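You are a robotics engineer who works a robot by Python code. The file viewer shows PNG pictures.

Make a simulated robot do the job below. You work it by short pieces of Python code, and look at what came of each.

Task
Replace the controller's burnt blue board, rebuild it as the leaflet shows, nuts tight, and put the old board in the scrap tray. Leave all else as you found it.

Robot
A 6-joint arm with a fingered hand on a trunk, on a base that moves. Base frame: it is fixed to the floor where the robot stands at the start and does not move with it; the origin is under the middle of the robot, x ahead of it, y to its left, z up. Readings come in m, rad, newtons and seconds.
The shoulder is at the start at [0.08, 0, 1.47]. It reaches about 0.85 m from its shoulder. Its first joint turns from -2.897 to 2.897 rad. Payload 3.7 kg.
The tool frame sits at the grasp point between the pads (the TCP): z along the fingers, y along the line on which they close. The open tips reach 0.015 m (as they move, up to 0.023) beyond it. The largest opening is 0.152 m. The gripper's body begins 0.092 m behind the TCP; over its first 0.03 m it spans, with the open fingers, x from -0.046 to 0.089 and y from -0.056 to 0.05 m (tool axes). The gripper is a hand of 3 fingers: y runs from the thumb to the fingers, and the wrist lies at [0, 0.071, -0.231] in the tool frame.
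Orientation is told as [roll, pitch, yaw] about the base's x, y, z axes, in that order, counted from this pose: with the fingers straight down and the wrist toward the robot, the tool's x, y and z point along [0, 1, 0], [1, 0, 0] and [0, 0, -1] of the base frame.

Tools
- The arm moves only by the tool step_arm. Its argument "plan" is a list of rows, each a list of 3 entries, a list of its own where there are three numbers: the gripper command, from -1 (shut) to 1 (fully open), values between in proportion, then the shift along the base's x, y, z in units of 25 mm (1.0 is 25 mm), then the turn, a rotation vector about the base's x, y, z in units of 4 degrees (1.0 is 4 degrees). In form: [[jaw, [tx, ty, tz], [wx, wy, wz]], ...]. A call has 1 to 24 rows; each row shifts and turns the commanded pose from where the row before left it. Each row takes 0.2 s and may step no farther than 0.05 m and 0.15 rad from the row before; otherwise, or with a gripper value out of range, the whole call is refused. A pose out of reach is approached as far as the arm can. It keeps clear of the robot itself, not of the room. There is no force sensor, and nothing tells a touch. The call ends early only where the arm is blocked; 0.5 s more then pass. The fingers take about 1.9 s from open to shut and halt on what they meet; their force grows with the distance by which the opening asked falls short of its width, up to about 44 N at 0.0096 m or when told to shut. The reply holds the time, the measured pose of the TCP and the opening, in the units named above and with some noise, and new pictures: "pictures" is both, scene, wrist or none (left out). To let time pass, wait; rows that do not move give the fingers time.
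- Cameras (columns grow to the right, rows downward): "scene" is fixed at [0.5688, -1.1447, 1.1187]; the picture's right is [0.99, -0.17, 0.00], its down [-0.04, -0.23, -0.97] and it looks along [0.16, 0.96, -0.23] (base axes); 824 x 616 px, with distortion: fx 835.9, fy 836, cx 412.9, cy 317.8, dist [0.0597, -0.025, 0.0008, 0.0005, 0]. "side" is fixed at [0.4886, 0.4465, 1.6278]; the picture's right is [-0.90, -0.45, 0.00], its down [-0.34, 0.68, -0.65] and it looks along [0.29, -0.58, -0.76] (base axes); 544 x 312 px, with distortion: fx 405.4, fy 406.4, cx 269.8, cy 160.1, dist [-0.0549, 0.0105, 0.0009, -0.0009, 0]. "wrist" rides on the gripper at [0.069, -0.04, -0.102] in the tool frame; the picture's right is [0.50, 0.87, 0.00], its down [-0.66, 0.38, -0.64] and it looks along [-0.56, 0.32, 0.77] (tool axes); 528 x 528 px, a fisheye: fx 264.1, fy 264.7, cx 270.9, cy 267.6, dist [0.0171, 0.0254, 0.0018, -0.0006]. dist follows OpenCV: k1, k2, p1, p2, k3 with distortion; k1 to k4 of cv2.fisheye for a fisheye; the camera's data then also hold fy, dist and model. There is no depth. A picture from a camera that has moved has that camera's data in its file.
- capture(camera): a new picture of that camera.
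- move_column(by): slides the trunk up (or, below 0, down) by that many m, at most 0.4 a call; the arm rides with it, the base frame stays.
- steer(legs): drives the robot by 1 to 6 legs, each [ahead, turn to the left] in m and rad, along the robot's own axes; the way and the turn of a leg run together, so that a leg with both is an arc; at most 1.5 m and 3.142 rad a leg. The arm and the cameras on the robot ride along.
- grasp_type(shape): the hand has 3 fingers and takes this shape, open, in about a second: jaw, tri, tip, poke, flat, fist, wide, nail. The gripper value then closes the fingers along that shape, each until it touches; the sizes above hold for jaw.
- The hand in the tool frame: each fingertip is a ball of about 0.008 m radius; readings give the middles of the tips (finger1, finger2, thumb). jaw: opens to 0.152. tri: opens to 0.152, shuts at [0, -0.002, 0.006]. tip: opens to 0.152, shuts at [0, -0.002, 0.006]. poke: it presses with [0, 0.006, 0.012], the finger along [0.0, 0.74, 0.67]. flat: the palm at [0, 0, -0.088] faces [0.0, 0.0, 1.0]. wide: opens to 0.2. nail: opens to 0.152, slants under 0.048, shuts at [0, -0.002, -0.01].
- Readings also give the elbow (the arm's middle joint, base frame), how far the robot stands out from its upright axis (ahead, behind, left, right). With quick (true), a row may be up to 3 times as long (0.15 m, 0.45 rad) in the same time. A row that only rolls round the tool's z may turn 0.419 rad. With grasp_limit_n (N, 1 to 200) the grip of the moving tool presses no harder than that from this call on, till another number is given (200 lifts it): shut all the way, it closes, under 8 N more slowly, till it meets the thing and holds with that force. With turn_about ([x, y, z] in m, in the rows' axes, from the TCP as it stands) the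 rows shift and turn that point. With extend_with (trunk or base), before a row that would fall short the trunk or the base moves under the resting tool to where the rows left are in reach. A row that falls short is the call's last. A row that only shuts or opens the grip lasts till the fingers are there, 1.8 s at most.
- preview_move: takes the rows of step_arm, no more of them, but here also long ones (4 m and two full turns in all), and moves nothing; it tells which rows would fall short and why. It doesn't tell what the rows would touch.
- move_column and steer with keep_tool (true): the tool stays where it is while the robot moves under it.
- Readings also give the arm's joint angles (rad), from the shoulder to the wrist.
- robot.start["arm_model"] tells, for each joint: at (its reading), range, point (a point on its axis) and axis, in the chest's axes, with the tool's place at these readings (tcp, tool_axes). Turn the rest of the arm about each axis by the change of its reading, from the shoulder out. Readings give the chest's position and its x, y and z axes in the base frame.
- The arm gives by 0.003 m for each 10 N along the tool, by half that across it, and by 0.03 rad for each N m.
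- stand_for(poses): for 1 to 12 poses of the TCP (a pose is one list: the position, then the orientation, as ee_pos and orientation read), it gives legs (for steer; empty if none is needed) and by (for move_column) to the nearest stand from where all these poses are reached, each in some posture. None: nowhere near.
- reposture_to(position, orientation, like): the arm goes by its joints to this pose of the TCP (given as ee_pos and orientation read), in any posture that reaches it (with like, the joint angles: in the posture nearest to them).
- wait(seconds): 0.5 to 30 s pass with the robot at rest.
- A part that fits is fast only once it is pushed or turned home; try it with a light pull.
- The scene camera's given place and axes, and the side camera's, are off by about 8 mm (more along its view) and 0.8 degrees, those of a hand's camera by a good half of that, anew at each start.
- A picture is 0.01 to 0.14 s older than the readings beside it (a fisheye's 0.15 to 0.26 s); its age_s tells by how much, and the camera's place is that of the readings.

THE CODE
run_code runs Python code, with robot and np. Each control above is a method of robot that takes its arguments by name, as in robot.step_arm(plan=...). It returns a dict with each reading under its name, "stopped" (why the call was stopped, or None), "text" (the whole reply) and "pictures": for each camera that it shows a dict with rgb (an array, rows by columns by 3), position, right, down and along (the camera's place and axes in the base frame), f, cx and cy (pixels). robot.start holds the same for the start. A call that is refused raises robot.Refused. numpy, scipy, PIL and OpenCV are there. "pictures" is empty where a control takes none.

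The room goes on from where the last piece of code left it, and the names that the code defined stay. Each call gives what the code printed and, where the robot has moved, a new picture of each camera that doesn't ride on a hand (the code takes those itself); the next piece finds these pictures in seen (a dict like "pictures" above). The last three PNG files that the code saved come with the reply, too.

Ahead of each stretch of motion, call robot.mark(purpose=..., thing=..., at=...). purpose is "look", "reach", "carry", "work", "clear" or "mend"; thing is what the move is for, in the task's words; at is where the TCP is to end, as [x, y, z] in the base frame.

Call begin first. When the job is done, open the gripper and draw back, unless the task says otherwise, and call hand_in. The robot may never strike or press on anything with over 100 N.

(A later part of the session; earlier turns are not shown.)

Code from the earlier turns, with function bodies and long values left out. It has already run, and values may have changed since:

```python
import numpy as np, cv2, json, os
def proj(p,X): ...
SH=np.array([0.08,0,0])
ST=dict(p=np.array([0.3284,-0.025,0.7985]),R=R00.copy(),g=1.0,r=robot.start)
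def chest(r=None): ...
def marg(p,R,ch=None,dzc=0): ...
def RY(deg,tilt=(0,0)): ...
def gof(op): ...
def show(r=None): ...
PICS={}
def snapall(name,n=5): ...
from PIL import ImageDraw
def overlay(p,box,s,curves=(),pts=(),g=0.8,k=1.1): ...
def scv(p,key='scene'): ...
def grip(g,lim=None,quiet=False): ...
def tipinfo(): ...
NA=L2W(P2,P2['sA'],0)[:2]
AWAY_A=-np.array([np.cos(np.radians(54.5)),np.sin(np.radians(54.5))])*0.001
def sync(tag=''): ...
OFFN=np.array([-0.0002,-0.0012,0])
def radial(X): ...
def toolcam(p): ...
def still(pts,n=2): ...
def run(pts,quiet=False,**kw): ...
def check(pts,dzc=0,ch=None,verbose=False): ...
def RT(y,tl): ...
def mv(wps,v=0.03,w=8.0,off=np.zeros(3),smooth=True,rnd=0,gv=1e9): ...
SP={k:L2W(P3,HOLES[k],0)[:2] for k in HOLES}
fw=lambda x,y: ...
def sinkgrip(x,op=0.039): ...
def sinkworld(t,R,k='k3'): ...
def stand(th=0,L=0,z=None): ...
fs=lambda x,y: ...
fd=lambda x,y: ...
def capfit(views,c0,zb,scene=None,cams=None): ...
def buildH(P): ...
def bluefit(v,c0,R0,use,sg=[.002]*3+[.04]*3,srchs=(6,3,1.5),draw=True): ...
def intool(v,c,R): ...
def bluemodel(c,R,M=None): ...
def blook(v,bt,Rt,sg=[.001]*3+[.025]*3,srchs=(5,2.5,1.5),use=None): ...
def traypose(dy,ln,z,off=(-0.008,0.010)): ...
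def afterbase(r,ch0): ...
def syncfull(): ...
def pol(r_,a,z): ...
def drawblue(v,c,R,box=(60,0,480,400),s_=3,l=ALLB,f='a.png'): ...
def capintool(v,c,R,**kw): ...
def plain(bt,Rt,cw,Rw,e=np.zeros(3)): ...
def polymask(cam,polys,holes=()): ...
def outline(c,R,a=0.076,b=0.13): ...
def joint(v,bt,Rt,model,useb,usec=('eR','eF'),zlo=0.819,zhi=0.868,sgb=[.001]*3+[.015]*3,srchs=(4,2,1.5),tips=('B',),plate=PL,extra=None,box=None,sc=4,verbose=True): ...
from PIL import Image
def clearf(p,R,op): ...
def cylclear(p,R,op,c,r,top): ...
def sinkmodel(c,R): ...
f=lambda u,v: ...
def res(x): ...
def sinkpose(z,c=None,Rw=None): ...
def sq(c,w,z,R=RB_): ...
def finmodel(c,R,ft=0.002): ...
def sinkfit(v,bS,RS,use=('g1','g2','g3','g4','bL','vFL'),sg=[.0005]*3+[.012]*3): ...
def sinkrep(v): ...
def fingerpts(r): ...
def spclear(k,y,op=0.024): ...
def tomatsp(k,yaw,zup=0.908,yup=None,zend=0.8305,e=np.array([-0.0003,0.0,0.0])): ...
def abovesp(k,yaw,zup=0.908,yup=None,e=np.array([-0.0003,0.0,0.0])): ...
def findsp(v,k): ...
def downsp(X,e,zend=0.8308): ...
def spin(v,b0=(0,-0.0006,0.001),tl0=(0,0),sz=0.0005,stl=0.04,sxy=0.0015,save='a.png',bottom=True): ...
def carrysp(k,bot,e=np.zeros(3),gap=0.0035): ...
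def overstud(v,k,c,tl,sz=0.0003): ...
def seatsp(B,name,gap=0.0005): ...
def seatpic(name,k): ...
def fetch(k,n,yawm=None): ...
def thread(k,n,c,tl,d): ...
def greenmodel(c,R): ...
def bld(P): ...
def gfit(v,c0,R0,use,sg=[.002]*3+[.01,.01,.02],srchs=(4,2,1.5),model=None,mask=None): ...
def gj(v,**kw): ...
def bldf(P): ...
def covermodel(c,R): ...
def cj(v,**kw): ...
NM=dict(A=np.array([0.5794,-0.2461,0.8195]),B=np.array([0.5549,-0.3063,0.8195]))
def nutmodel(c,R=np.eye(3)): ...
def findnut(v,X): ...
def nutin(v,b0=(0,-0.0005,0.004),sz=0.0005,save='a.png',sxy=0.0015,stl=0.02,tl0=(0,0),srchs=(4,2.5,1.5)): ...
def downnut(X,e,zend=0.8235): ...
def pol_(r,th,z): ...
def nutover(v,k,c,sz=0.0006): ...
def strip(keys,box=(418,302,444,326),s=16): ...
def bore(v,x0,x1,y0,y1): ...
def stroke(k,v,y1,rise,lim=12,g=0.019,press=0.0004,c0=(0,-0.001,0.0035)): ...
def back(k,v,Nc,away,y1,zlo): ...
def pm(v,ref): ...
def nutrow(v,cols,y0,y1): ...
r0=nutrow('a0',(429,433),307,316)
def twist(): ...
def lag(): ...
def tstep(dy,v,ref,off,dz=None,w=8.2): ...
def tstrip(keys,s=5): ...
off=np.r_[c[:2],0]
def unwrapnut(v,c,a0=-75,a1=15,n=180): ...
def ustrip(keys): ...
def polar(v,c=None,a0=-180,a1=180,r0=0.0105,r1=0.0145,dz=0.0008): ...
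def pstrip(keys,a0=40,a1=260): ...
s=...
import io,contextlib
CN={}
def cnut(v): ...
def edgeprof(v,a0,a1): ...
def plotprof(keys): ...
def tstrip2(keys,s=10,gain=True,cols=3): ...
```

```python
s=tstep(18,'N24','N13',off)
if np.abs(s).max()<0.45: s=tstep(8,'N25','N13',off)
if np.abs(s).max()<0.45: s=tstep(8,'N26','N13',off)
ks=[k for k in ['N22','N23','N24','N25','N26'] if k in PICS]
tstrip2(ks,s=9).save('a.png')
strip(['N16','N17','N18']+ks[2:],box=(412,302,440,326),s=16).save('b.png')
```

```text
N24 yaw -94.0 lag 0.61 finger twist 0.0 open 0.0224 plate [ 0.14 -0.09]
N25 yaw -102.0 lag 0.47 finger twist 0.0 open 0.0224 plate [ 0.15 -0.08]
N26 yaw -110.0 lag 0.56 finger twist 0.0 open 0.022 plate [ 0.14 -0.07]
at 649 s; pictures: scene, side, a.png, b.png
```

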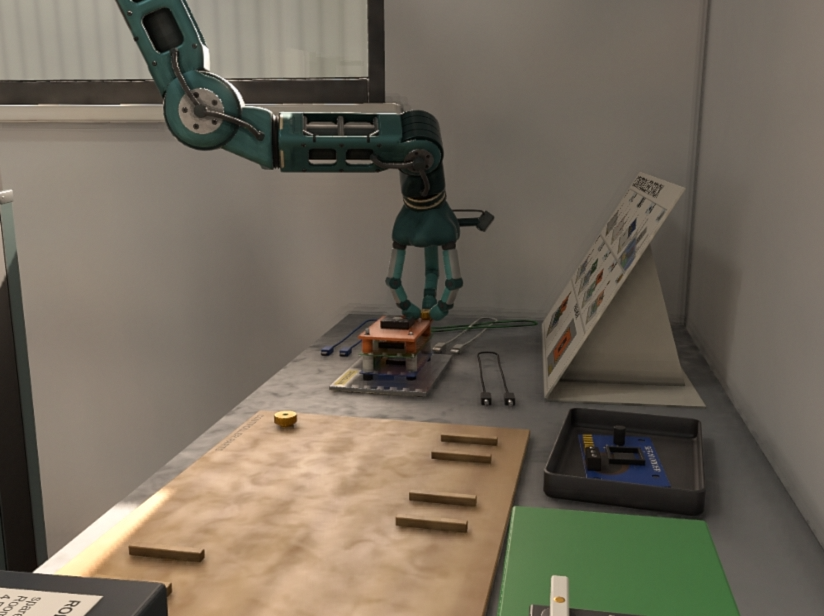

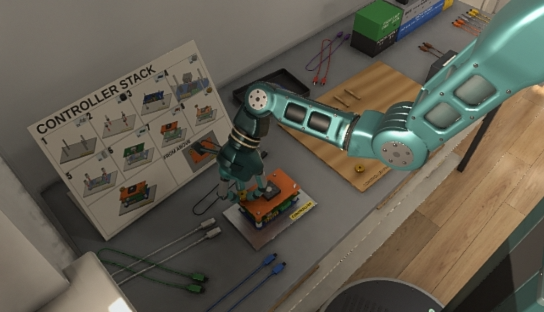

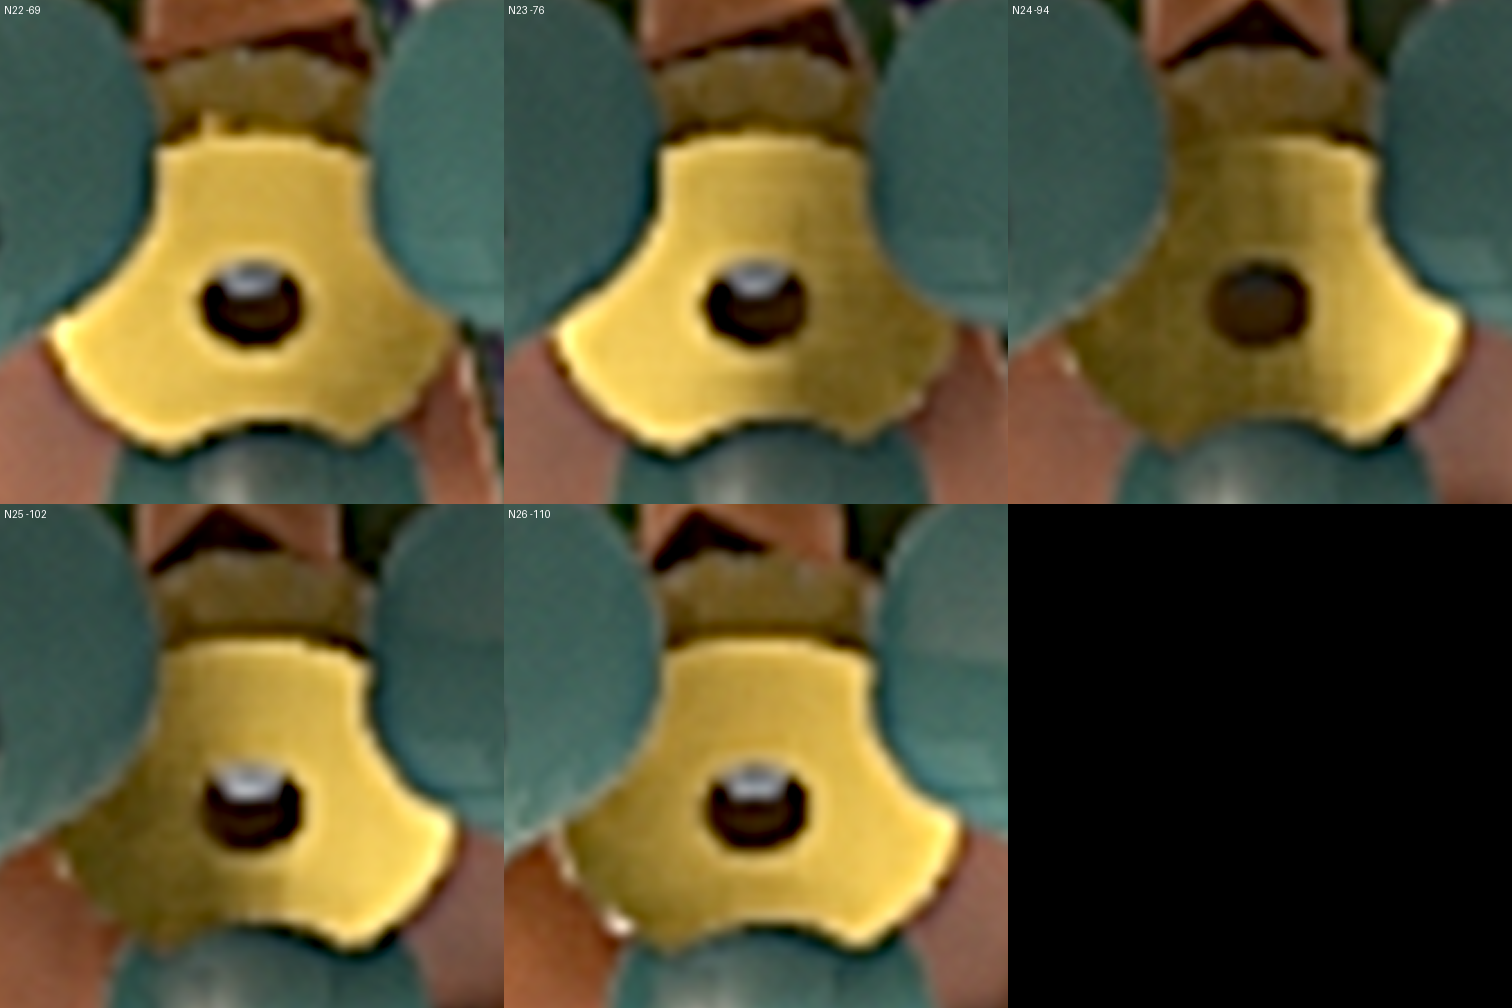

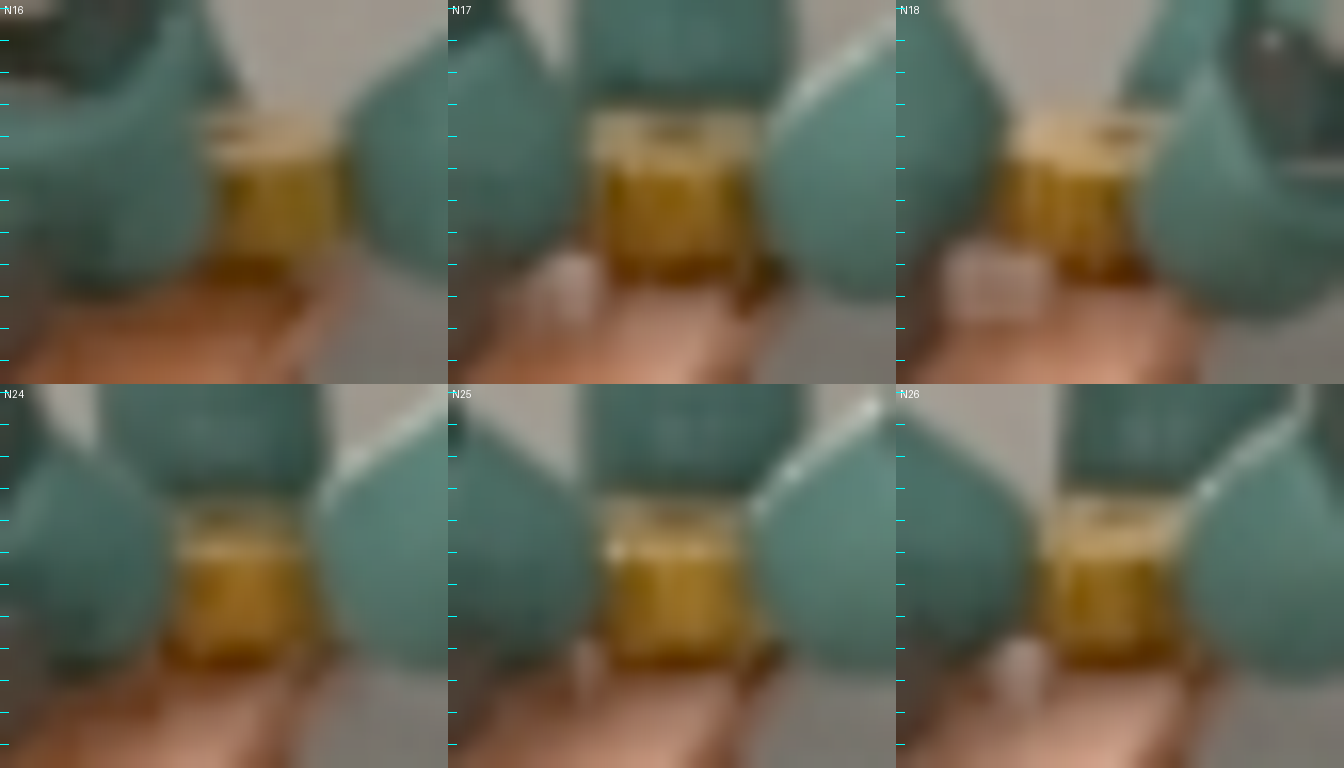

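```python
s=tstep(26,'N27','N13',off)
if np.abs(s).max()<0.45: s=tstep(26,'N28','N13',off)
ks=[k for k in ['N24','N25','N26','N27','N28'] if k in PICS]
tstrip2(ks,s=9).save('a.png')
pstrip(ks).save('b.png')
```

```text
N27 yaw -136.0 lag 0.38 finger twist 0.8 open 0.0222 plate [ 0.15 -0.07]
N28 yaw -162.0 lag 1.11 finger twist -3.9 open 0.0216 plate [ 0.14 -0.08]
at 653 s; pictures: scene, side, a.png, b.png
```

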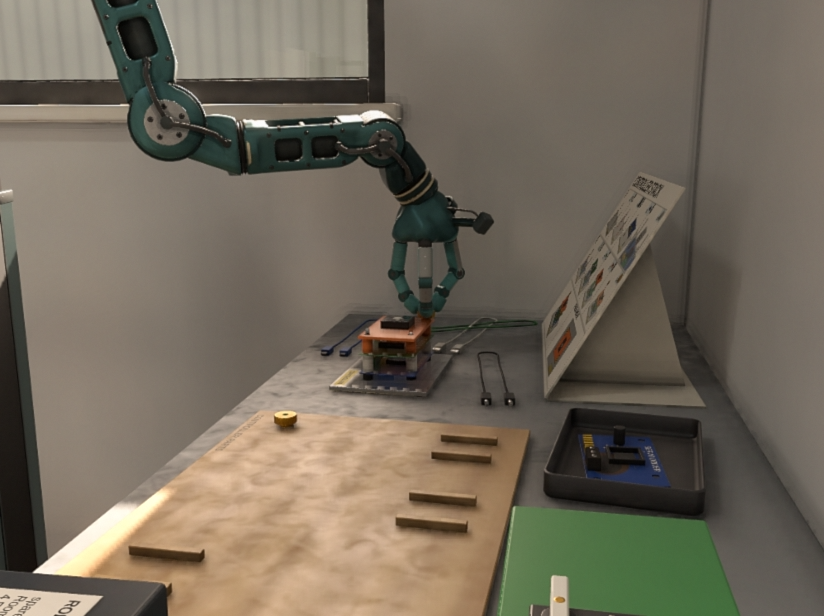

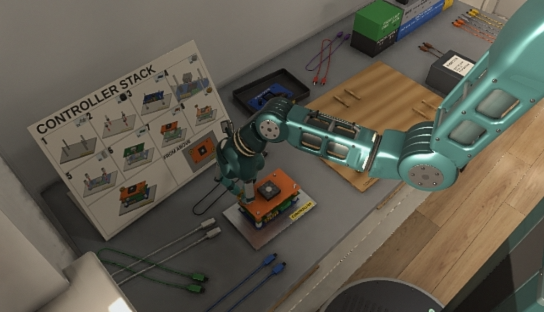

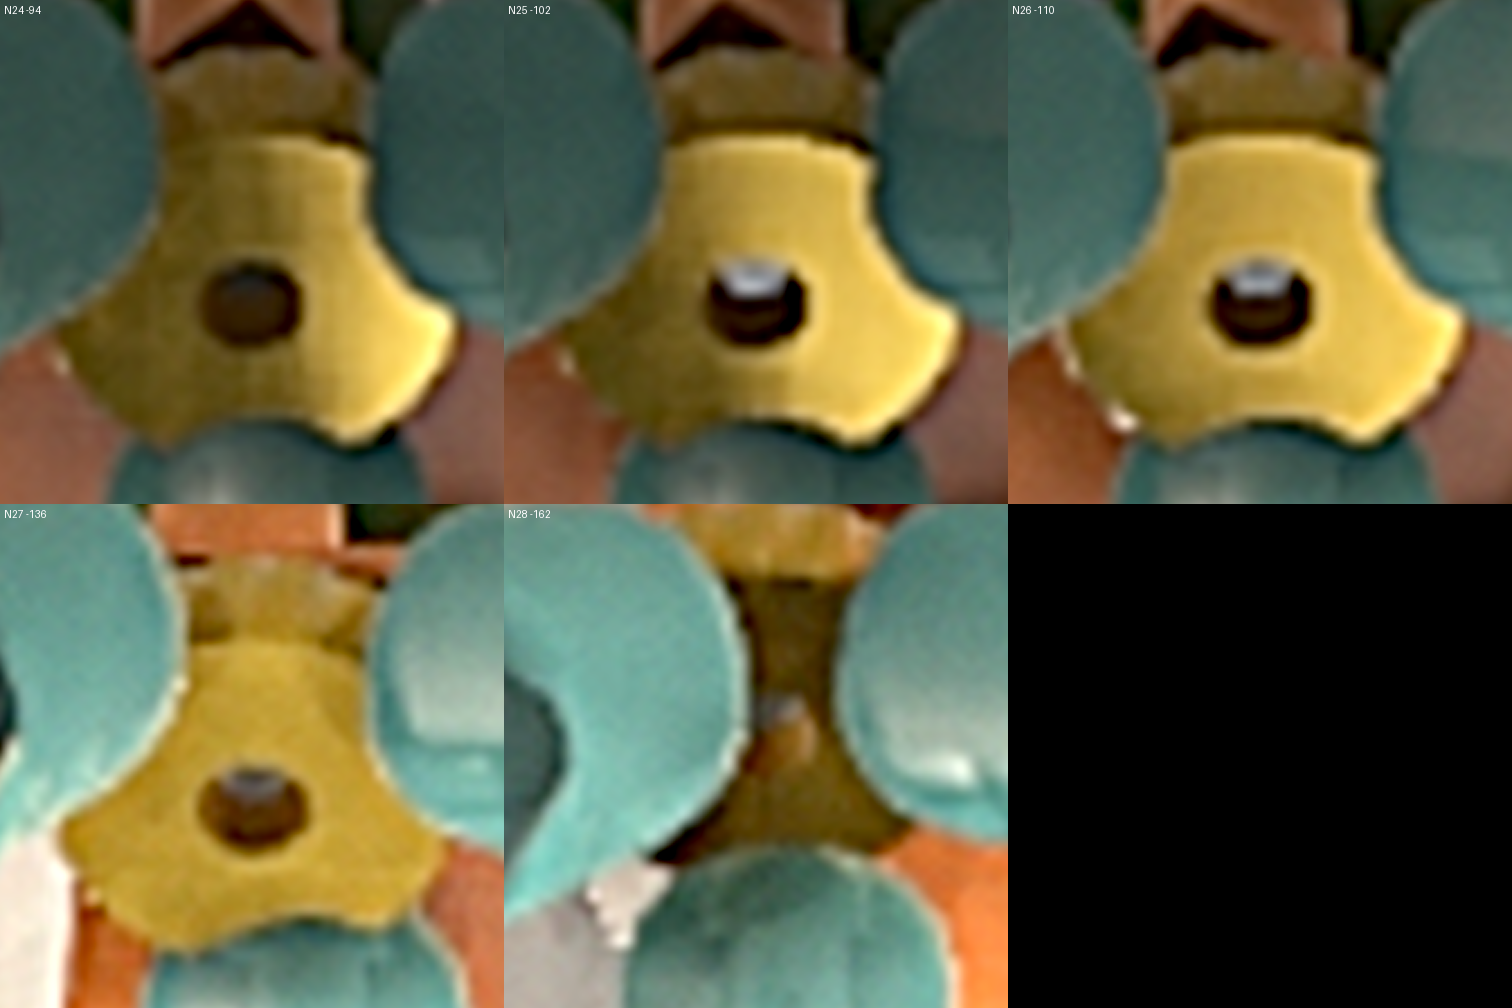

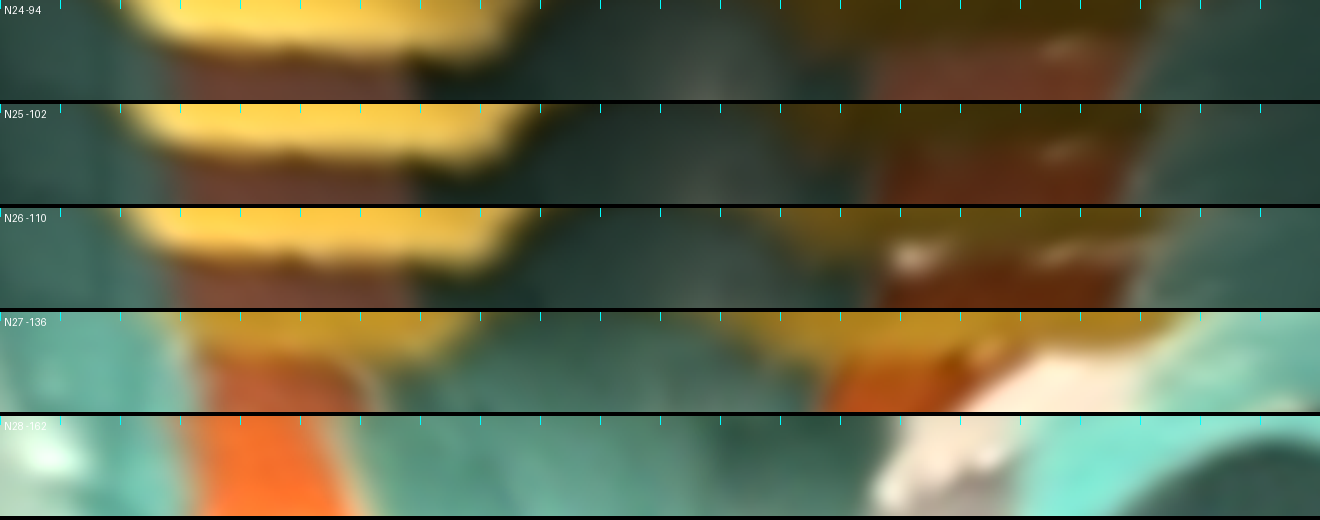

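```python
for k in ['N25','N26','N27','N28']:
    r=PICS[k]['r']; print(k,np.round(np.array(r['fingertips'])*1000,1).tolist(),'ee-cmd',np.round((np.array(r['ee_pos'])-PICS[k]['cmd'][0])*1000,1),np.round(np.degrees(r['orientation']),2),r['opening'])
tstrip(['N26','N27','N28'],s=6).save('a.png')
strip(['a0','N26','N27','N28'],box=(408,294,444,326),s=14).save('b.png')
Image.fromarray(PICS['N28']['rgb'].astype(np.uint8)).resize((1056,1056),Image.BICUBIC).save('c.png')
```

```text
N25 [[13.0, 8.3, 5.5], [-14.2, 9.1, 4.7], [0.1, -16.6, 4.6]] ee-cmd [0.2 0.8 0. ] [   0.11    0.4  -101.53] 0.0224
N26 [[13.0, 8.3, 5.5], [-14.2, 9.1, 4.7], [0.1, -16.6, 4.6]] ee-cmd [0.3 0.7 0.1] [   0.46    0.29 -109.43] 0.022
N27 [[11.7, 6.7, 4.4], [-16.0, 9.1, 5.1], [0.6, -18.3, 5.4]] ee-cmd [ 0.  -3.2  1.1] [   0.8     0.34 -135.62] 0.0222
N28 [[11.8, 5.1, 3.2], [-13.0, 8.0, 3.5], [-0.9, -13.0, 2.8]] ee-cmd [ 0.7 -1.   7.7] [   0.23    0.74 -160.89] 0.0216
at 653 s; pictures: a.png, b.png, c.png
```

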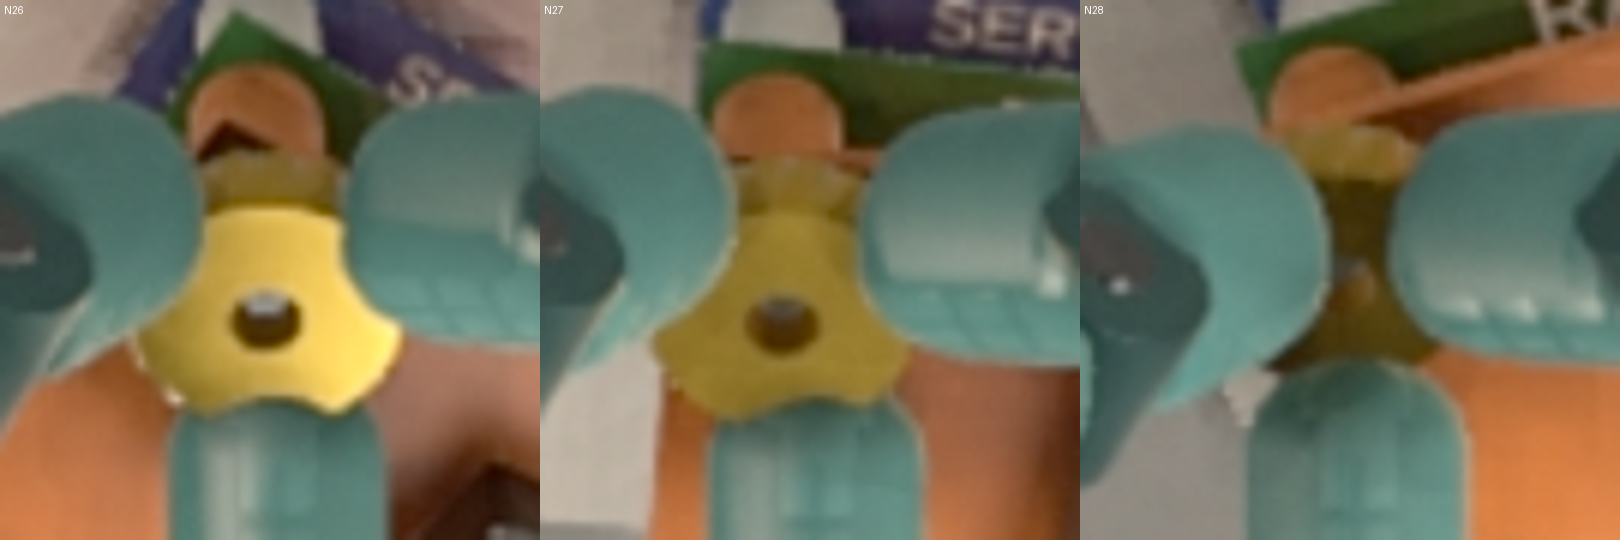

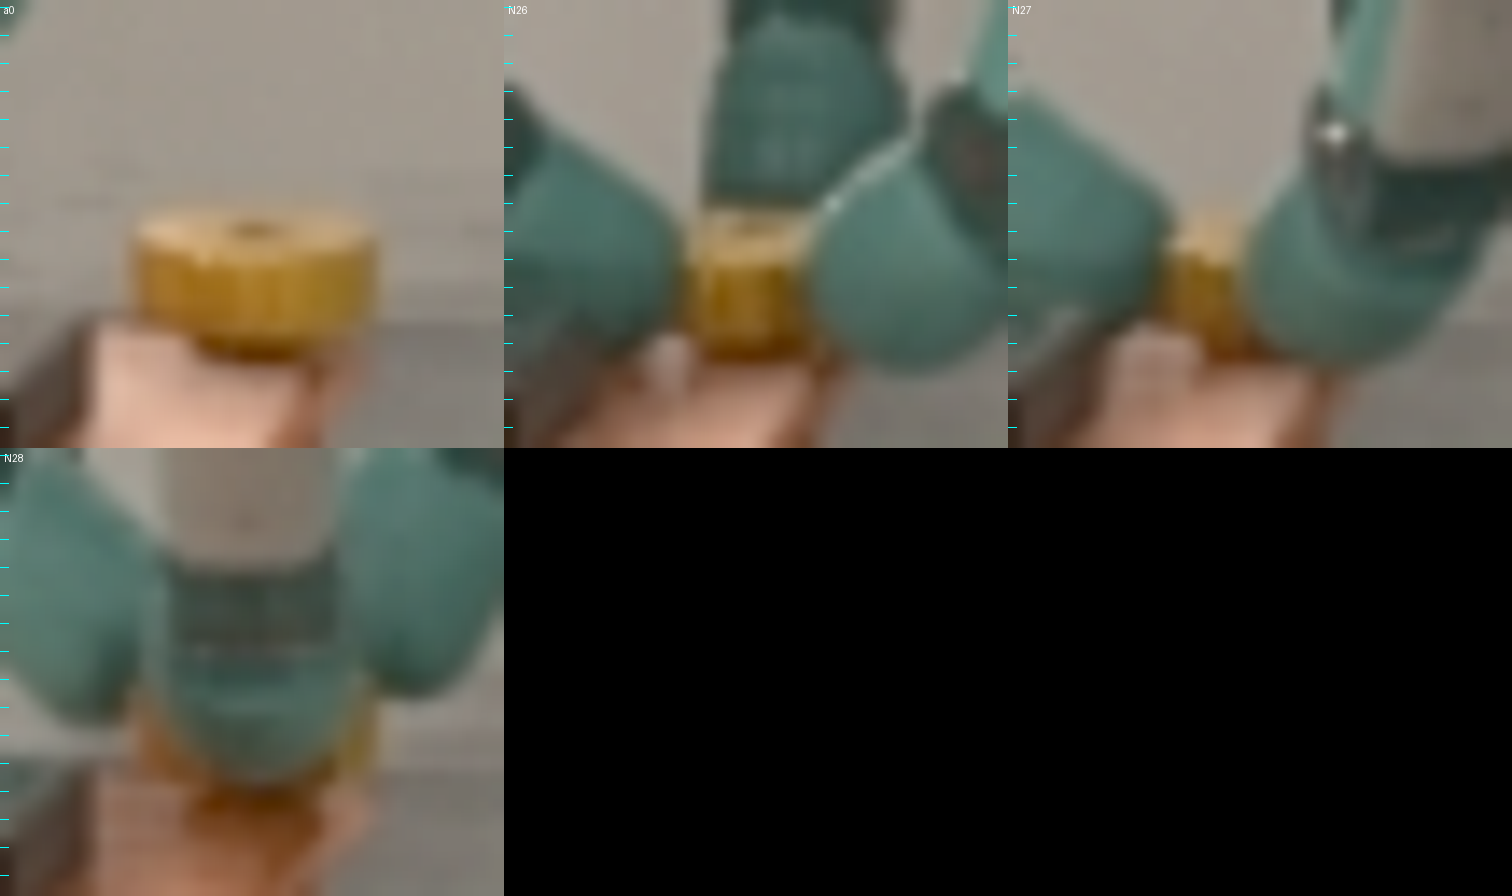

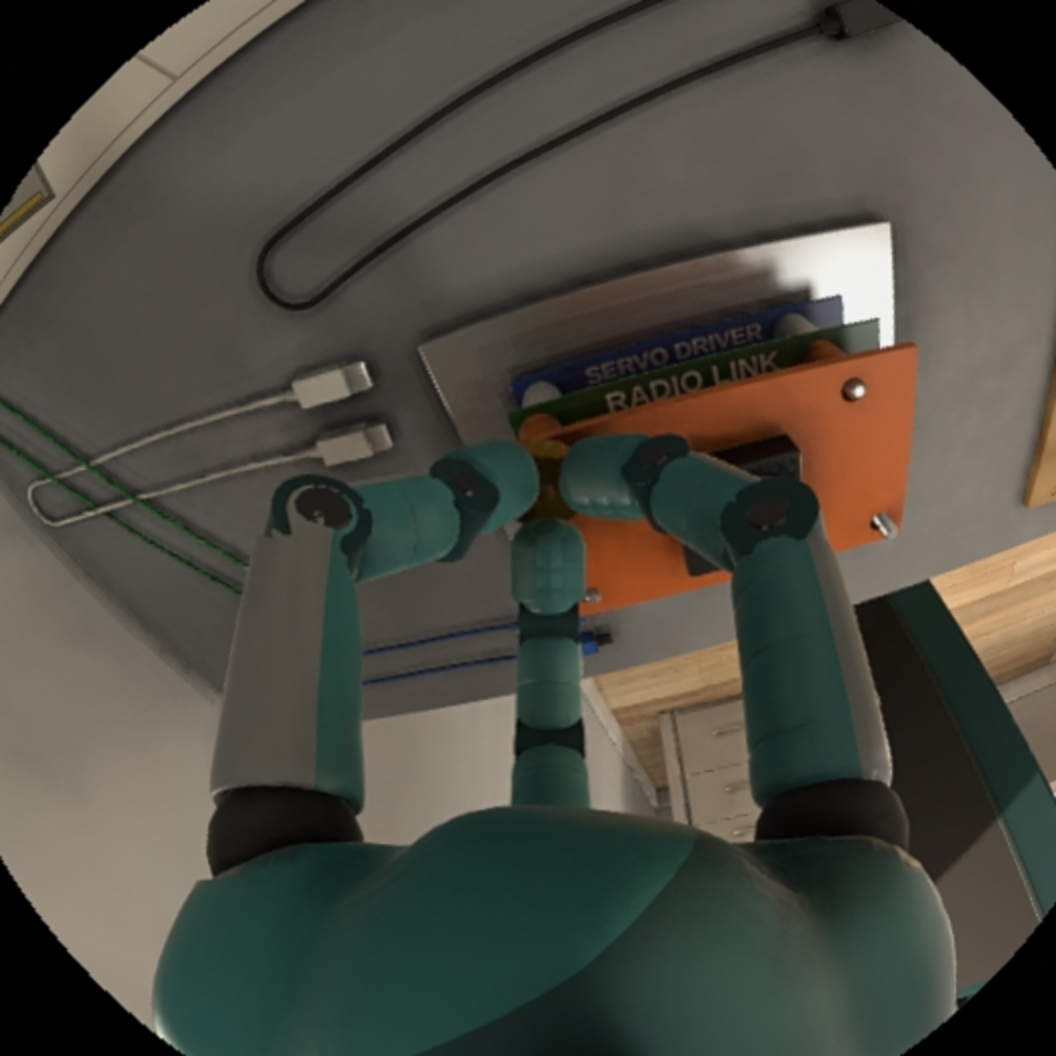

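```python
import linecache,re
fnm=stroke.__code__.co_filename; print(fnm, tstep.__code__.co_filename)
pre=re.sub(r'\d+.*$','',fnm)
ks=[k for k in linecache.cache if k.startswith(pre)]
print(len(ks))
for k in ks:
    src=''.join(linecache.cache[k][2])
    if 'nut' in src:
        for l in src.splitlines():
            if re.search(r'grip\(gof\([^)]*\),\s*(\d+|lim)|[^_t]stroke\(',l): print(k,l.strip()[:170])
```

```text
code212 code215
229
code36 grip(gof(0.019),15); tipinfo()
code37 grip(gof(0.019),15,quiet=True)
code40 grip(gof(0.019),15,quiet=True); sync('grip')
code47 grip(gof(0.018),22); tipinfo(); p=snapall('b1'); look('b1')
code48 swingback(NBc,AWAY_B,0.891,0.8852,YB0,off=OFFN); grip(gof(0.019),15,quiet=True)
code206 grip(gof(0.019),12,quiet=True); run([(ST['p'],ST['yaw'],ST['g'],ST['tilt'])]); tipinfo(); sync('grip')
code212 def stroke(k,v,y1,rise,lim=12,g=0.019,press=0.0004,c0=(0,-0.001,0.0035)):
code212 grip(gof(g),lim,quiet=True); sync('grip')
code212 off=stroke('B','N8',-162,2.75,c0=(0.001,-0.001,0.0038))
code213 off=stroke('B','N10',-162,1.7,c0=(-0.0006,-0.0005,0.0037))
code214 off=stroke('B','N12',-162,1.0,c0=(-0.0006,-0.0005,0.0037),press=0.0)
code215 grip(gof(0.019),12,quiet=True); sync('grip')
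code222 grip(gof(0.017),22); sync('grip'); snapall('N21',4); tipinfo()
at 653 s; pictures: none, as the robot has not moved
```

```python
print(NA, ST['p'], ST['tilt'])
p0=ST['p'].copy()
pts=mv([(p0+[0,0,0.007],None,gof(0.030),None,0.008),(p0+[0,0,0.011],None,gof(0.038),None,0.005),(p0+[-0.004,-0.004,0.032],-158,None,None,0.012)],smooth=False); print(len(pts),check(pts))
robot.mark(purpose='clear',thing='nut',at=[float(x) for x in pts[-1][0]])
run(pts); sync()
snapall('N29',6)
strip(['a0','N13','N29'],box=(408,298,444,326),s=14).save('b.png')
tc=toolcam(PICS['N29']); overlay(tc,(150,110,450,350),4,[]).save('a.png')
print([(k,round((r0-nutrow(k,(429,433),305,316))*1.42,2)) for k in ['a0','a1','N13','N29']]); pm('N29','N13')
```

```text
[ 0.6901 -0.0822] [ 0.7831 -0.0029  0.8851] [0. 0. 0.]
4 0.144
t 654.1 cmd [ 0.7791 -0.0069  0.9171] -158.0 | d(mm) [-0.5 -0.4  1. ] ori [   0.5    0.4 -157.6] open 0.0371 stop None chest z 1.4746
sync  [ 0.4 -0.5  0.4]
[('a0', np.float64(0.0)), ('a1', np.float64(-0.02)), ('N13', np.float64(0.98)), ('N29', np.float64(-0.06))]
N29 plate shift px [ 0.11 -0.03] [-0.12  0.12]
at 654 s; pictures: scene, side, b.png, a.png
```

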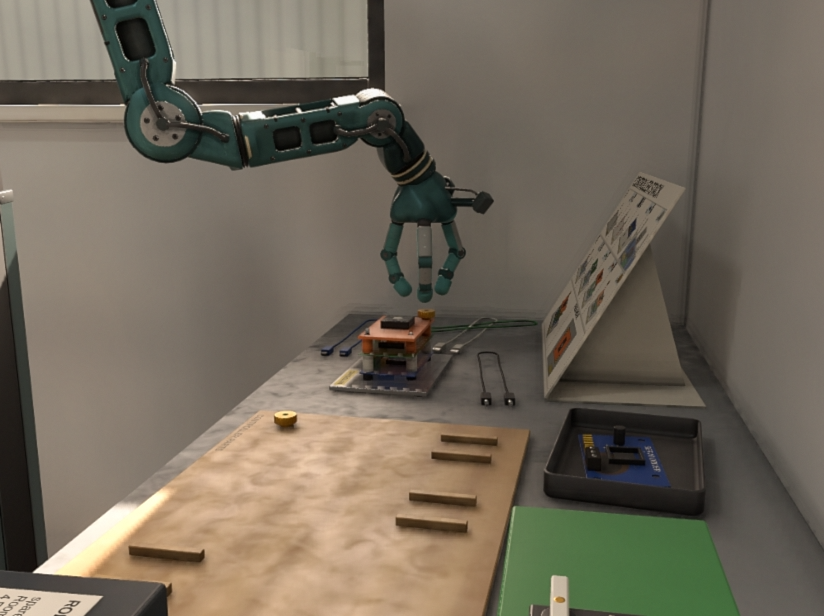

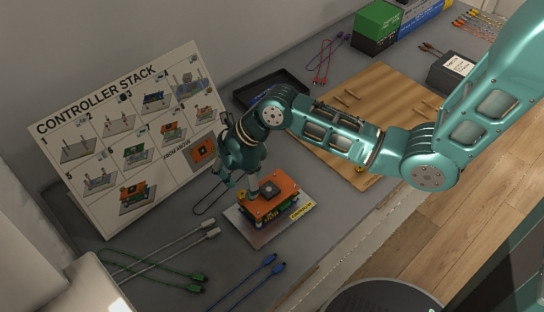

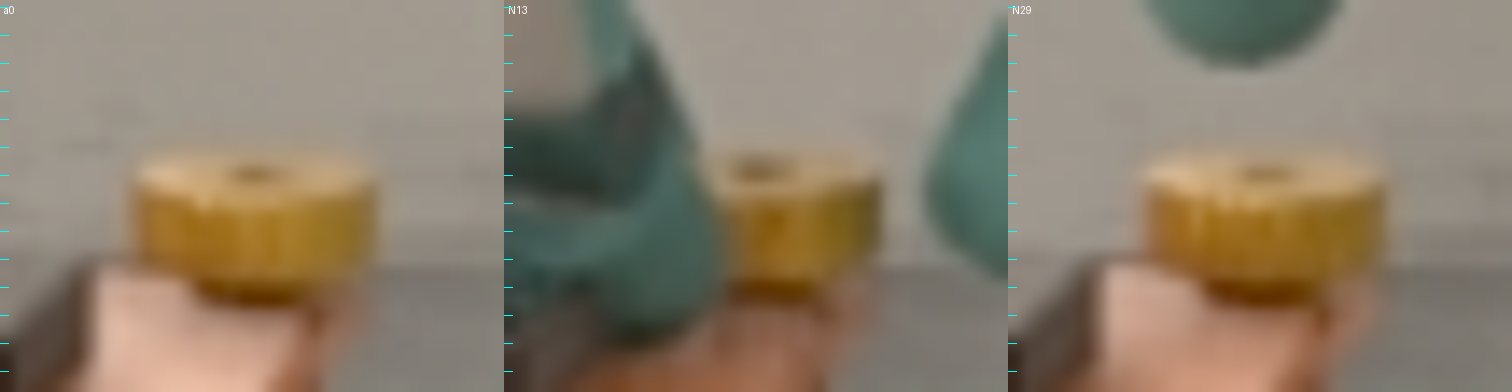

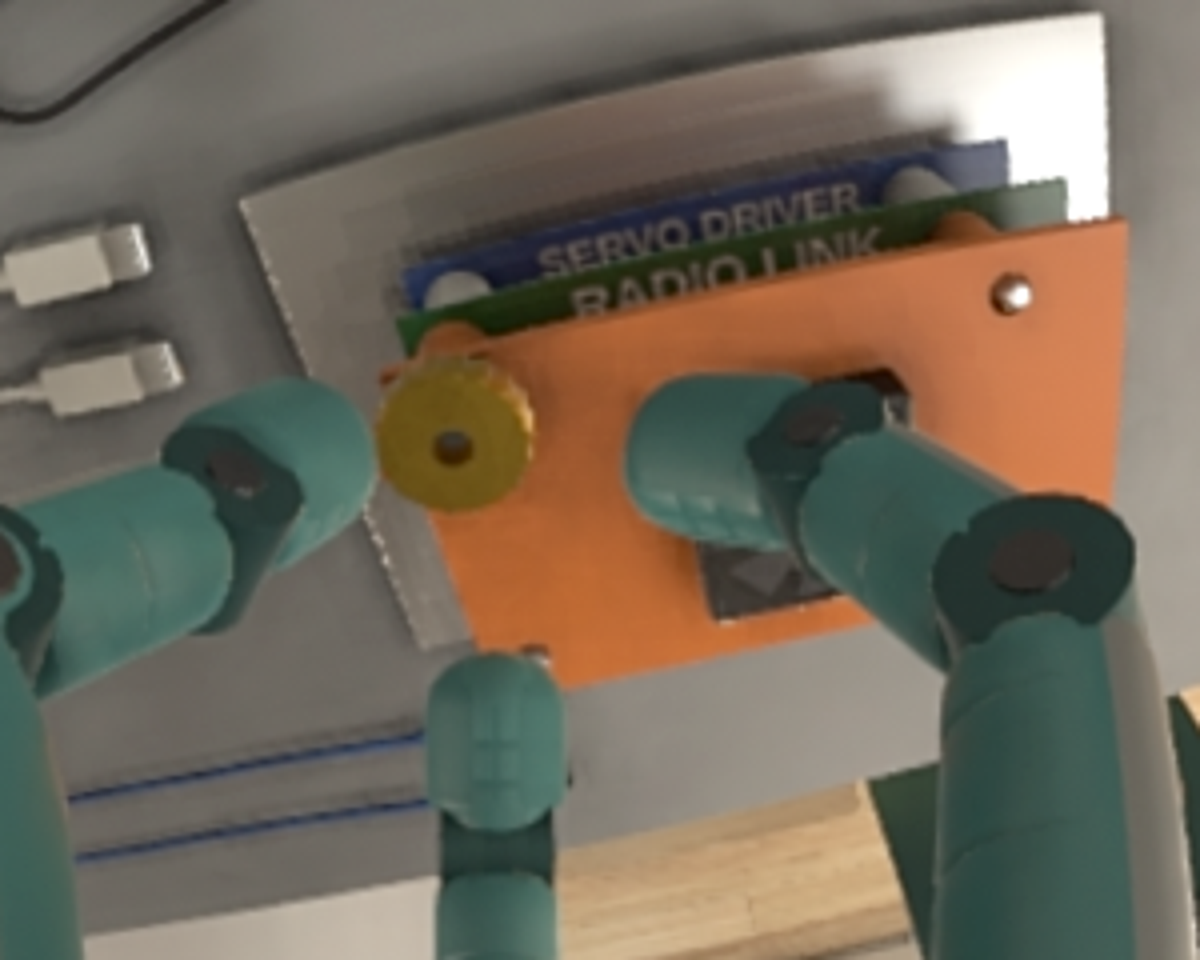

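```python
print(chest()[0],np.degrees(np.arctan2(chest()[1][1,0],chest()[1][0,0])))
def sm(Nn,z,ch,y0,y1,off): return min(marg(np.r_[Nn,z]-RY(y)@off,RY(y),ch)[1] for y in np.linspace(y0,y1,34))
for th in (-10,-15,-20):
  for L in (-0.085,-0.09,-0.095,-0.10,-0.105):
    ch=stand(th,L); s_=ch[0]+ch[1]@SH; d=SP['A']-s_[:2]; rad=np.degrees(np.arctan2(d[1],d[0])); dn=NM['A'][:2]-s_[:2]
    print(th,L,'r',round(np.linalg.norm(d),4),'rad',round(rad,1),'stroke',round(sm(SP['A'],0.8885,ch,rad+164,rad-168,np.array([-0.0015,0.001,0])),3),round(sm(SP['A'],0.885,ch,rad+164,rad-168,OFFN),3),'swing',round(sm(SP['A']+AWAY_A,0.8915,ch,rad+160,rad-164,np.zeros(3)),3),'pick r',round(np.linalg.norm(dn),3),[round(marg(np.r_[NM['A'][:2],0.8235],RY(y),ch)[1],2) for y in (-170,-130,-100,-80,-60)])
```

```text
[ 0.2962 -0.0513  1.4746] -0.4984607058540347
-10 -0.085 r 0.4005 rad -3.5 stroke -0.024 0.011 swing -0.039 pick r 0.345 [np.float64(0.92), np.float64(0.55), np.float64(0.31), np.float64(0.21), np.float64(0.16)]
-10 -0.09 r 0.4054 rad -3.5 stroke 0.004 0.044 swing -0.012 pick r 0.349 [np.float64(0.9), np.float64(0.56), np.float64(0.32), np.float64(0.22), np.float64(0.17)]
-10 -0.095 r 0.4104 rad -3.6 stroke 0.038 0.059 swing 0.02 pick r 0.354 [np.float64(0.87), np.float64(0.57), np.float64(0.33), np.float64(0.23), np.float64(0.14)]
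-10 -0.1 r 0.4154 rad -3.6 stroke 0.058 0.019 swing 0.058 pick r 0.358 [np.float64(0.85), np.float64(0.56), np.float64(0.33), np.float64(0.2), np.float64(0.11)]
-10 -0.105 r 0.4204 rad -3.6 stroke 0.017 -0.031 swing 0.031 pick r 0.363 [np.float64(0.82), np.float64(0.54), np.float64(0.31), np.float64(0.18), np.float64(0.08)]
-15 -0.085 r 0.4013 rad -3.1 stroke -0.02 0.016 swing -0.035 pick r 0.344 [np.float64(0.93), np.float64(0.55), np.float64(0.31), np.float64(0.21), np.float64(0.15)]
-15 -0.09 r 0.4062 rad -3.1 stroke 0.009 0.05 swing -0.007 pick r 0.349 [np.float64(0.9), np.float64(0.56), np.float64(0.32), np.float64(0.22), np.float64(0.17)]
-15 -0.095 r 0.4112 rad -3.2 stroke 0.043 0.053 swing 0.025 pick r 0.353 [np.float64(0.88), np.float64(0.57), np.float64(0.34), np.float64(0.24), np.float64(0.15)]
-15 -0.1 r 0.4162 rad -3.2 stroke 0.052 0.013 swing 0.064 pick r 0.358 [np.float64(0.85), np.float64(0.57), np.float64(0.34), np.float64(0.21), np.float64(0.12)]
-15 -0.105 r 0.4211 rad -3.3 stroke 0.011 -0.037 swing 0.025 pick r 0.362 [np.float64(0.83), np.float64(0.54), np.float64(0.31), np.float64(0.18), np.float64(0.09)]
-20 -0.085 r 0.4025 rad -2.6 stroke -0.013 0.024 swing -0.028 pick r 0.344 [np.float64(0.93), np.float64(0.56), np.float64(0.31), np.float64(0.21), np.float64(0.15)]
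-20 -0.09 r 0.4074 rad -2.7 stroke 0.017 0.06 swing -0.0 pick r 0.348 [np.float64(0.91), np.float64(0.57), np.float64(0.33), np.float64(0.22), np.float64(0.17)]
-20 -0.095 r 0.4124 rad -2.8 stroke 0.051 0.043 swing 0.034 pick r 0.353 [np.float64(0.88), np.float64(0.58), np.float64(0.34), np.float64(0.24), np.float64(0.15)]
-20 -0.1 r 0.4173 rad -2.9 stroke 0.043 0.004 swing 0.056 pick r 0.358 [np.float64(0.86), np.float64(0.58), np.float64(0.34), np.float64(0.21), np.float64(0.12)]
-20 -0.105 r 0.4222 rad -3.0 stroke 0.003 -0.046 swing 0.016 pick r 0.362 [np.float64(0.83), np.float64(0.55), np.float64(0.31), np.float64(0.18), np.float64(0.09)]
at 654 s; pictures: none, as the robot has not moved
```

```python
best=None
for L in np.arange(-0.094,-0.1041,-0.001):
    ch=stand(0,L); s_=ch[0]+ch[1]@SH; d=SP['A']-s_[:2]; rad=np.degrees(np.arctan2(d[1],d[0]))
    m=min(sm(SP['A'],0.8885,ch,rad+164,rad-168,np.array([-0.0015,0.001,0])),sm(SP['A'],0.885,ch,rad+164,rad-168,OFFN),sm(SP['A']+AWAY_A,0.8915,ch,rad+160,rad-164,np.zeros(3)))
    if best is None or m>best[0]: best=(m,L,rad)
print(best)
robot.mark(purpose='reach',thing='nut',at=[0.5794,-0.2461,0.8235])
ch0=chest(); r=robot.steer(legs=[[float(best[1]),0.0]]); print(r['stopped']); afterbase(r,ch0); syncfull(); show()
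sh=chest()[0]+chest()[1]@SH; print(chest()[0],sh,radial(SP['A']),radial(NM['A']))
ch=chest(); rad=radial(SP['A'])[0]
print(sm(SP['A'],0.8885,ch,rad+164,rad-168,np.array([-0.0015,0.001,0])),sm(SP['A'],0.885,ch,rad+164,rad-168,OFFN),sm(SP['A']+AWAY_A,0.8915,ch,rad+160,rad-164,np.zeros(3)))
```

```text
(np.float64(0.03803696061360662), np.float64(-0.098), np.float64(-4.325468884396703))
None
syncfull [-1.9  0.5 -1.1] -157.73
t 655.9 cmd [ 0.6819 -0.0061  0.9176] -157.7 | d(mm) [0.3 0.8 0.2] ori [   0.5    0.3 -157.6] open 0.0371 stop None chest z 1.4757
[ 0.2005 -0.0509  1.4757] [ 0.2805 -0.0515  1.4756] (np.float64(-4.293379652938421), np.float64(0.4107084386300232)) (np.float64(-33.059832419156216), np.float64(0.35663944075774906))
0.04710096906531813 0.05046744934900427 0.029374362669717824
at 656 s; pictures: scene, side
```

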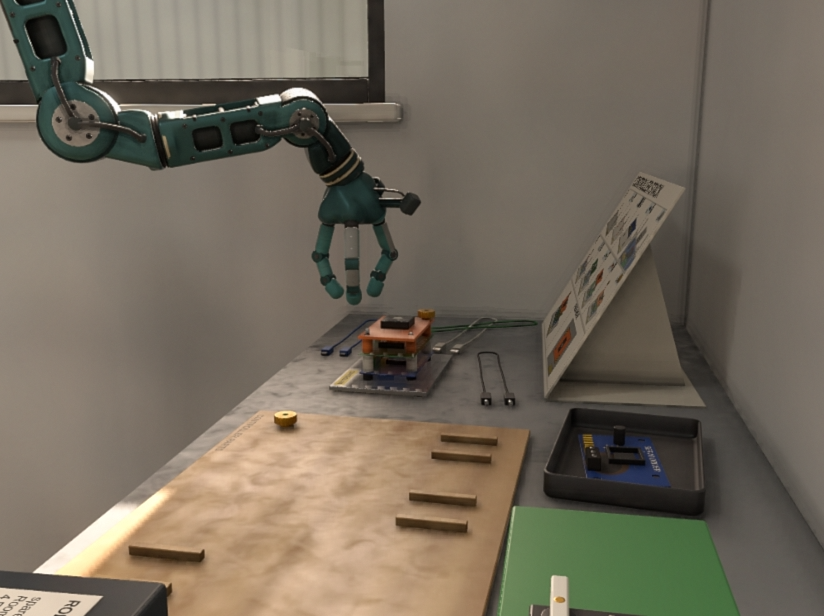

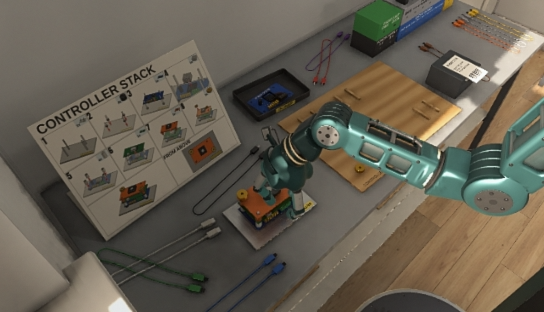

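```python
yN=72; X=NM['A']-RY(yN)@OFFN; top=np.r_[X[:2],0.848]
wp=[(pol_(0.405,-5,0.912),-128,None,None,0.035),(pol_(0.404,-15,0.885),-72,None,None,0.035),(pol_(0.392,-22,0.868),-20,None,None,0.035),(pol_(0.374,-29,0.855),35,None,None,0.035),(top,yN,None,None,0.015)]
pts=mv(wp,w=14,rnd=0.6); print(len(pts),check(pts))
for x in pts: print(np.round(x[0],4),round(x[1],1),round(marg(x[0],RT(x[1],x[3]))[1],2))
print([round(marg(np.r_[X[:2],z],RY(yN))[1],2) for z in (0.848,0.835,0.8235)])
assert check(pts)>0.04
run(still(pts,2),quick=True); sync()
snapall('M0'); X,e=findnut('M0',NM['A'])
overlay(scv('M0'),(255,385,315,435),16,[]).save('b.png')
```

```text
18 0.064
[ 0.6824 -0.0249  0.9163] -150.8 0.45
[ 0.6832 -0.0589  0.9139] -138.3 0.74
[ 0.683  -0.0883  0.9104] -125.4 0.59
[ 0.6801 -0.1068  0.9042] -111.9 0.45
[ 0.6769 -0.1237  0.8976] -98.2 0.31
[ 0.6737 -0.1406  0.891 ] -84.5 0.21
[ 0.6696 -0.1563  0.8849] -70.8 0.13
[ 0.6631 -0.1682  0.8802] -57.2 0.09
[ 0.6561 -0.1793  0.8757] -43.5 0.06
[ 0.649  -0.1904  0.8712] -29.8 0.07
[ 0.6413 -0.2006  0.8672] -16.2 0.08
[ 0.6324 -0.2094  0.8639] -2.5 0.08
[ 0.6234 -0.2179  0.8606] 11.2 0.11
[ 0.6143 -0.2265  0.8574] 24.8 0.16
[ 0.6049 -0.2337  0.8544] 38.5 0.25
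[ 0.5946 -0.2385  0.8517] 52.2 0.36
[ 0.5842 -0.2429  0.8492] 65.8 0.5
[ 0.5796 -0.2449  0.848 ] 72.0 0.57
[np.float64(0.57), np.float64(0.61), np.float64(0.62)]
t 660.1 cmd [ 0.5796 -0.2449  0.848 ] 72.0 | d(mm) [-0.8  0.7  0.4] ori [ 0.5  0.5 72.1] open 0.0371 stop None chest z 1.4748
sync  [-0.1  0.6 -0. ]
M0 o:-0.1/0.2(28) i:0.2/0.2(16)
nut [ 0.5801 -0.2457  0.8195] vs expected [0.7 0.4 0. ] arm err [0.1 0.3 0.4]
at 660 s; pictures: scene, side, a.png, b.png
```

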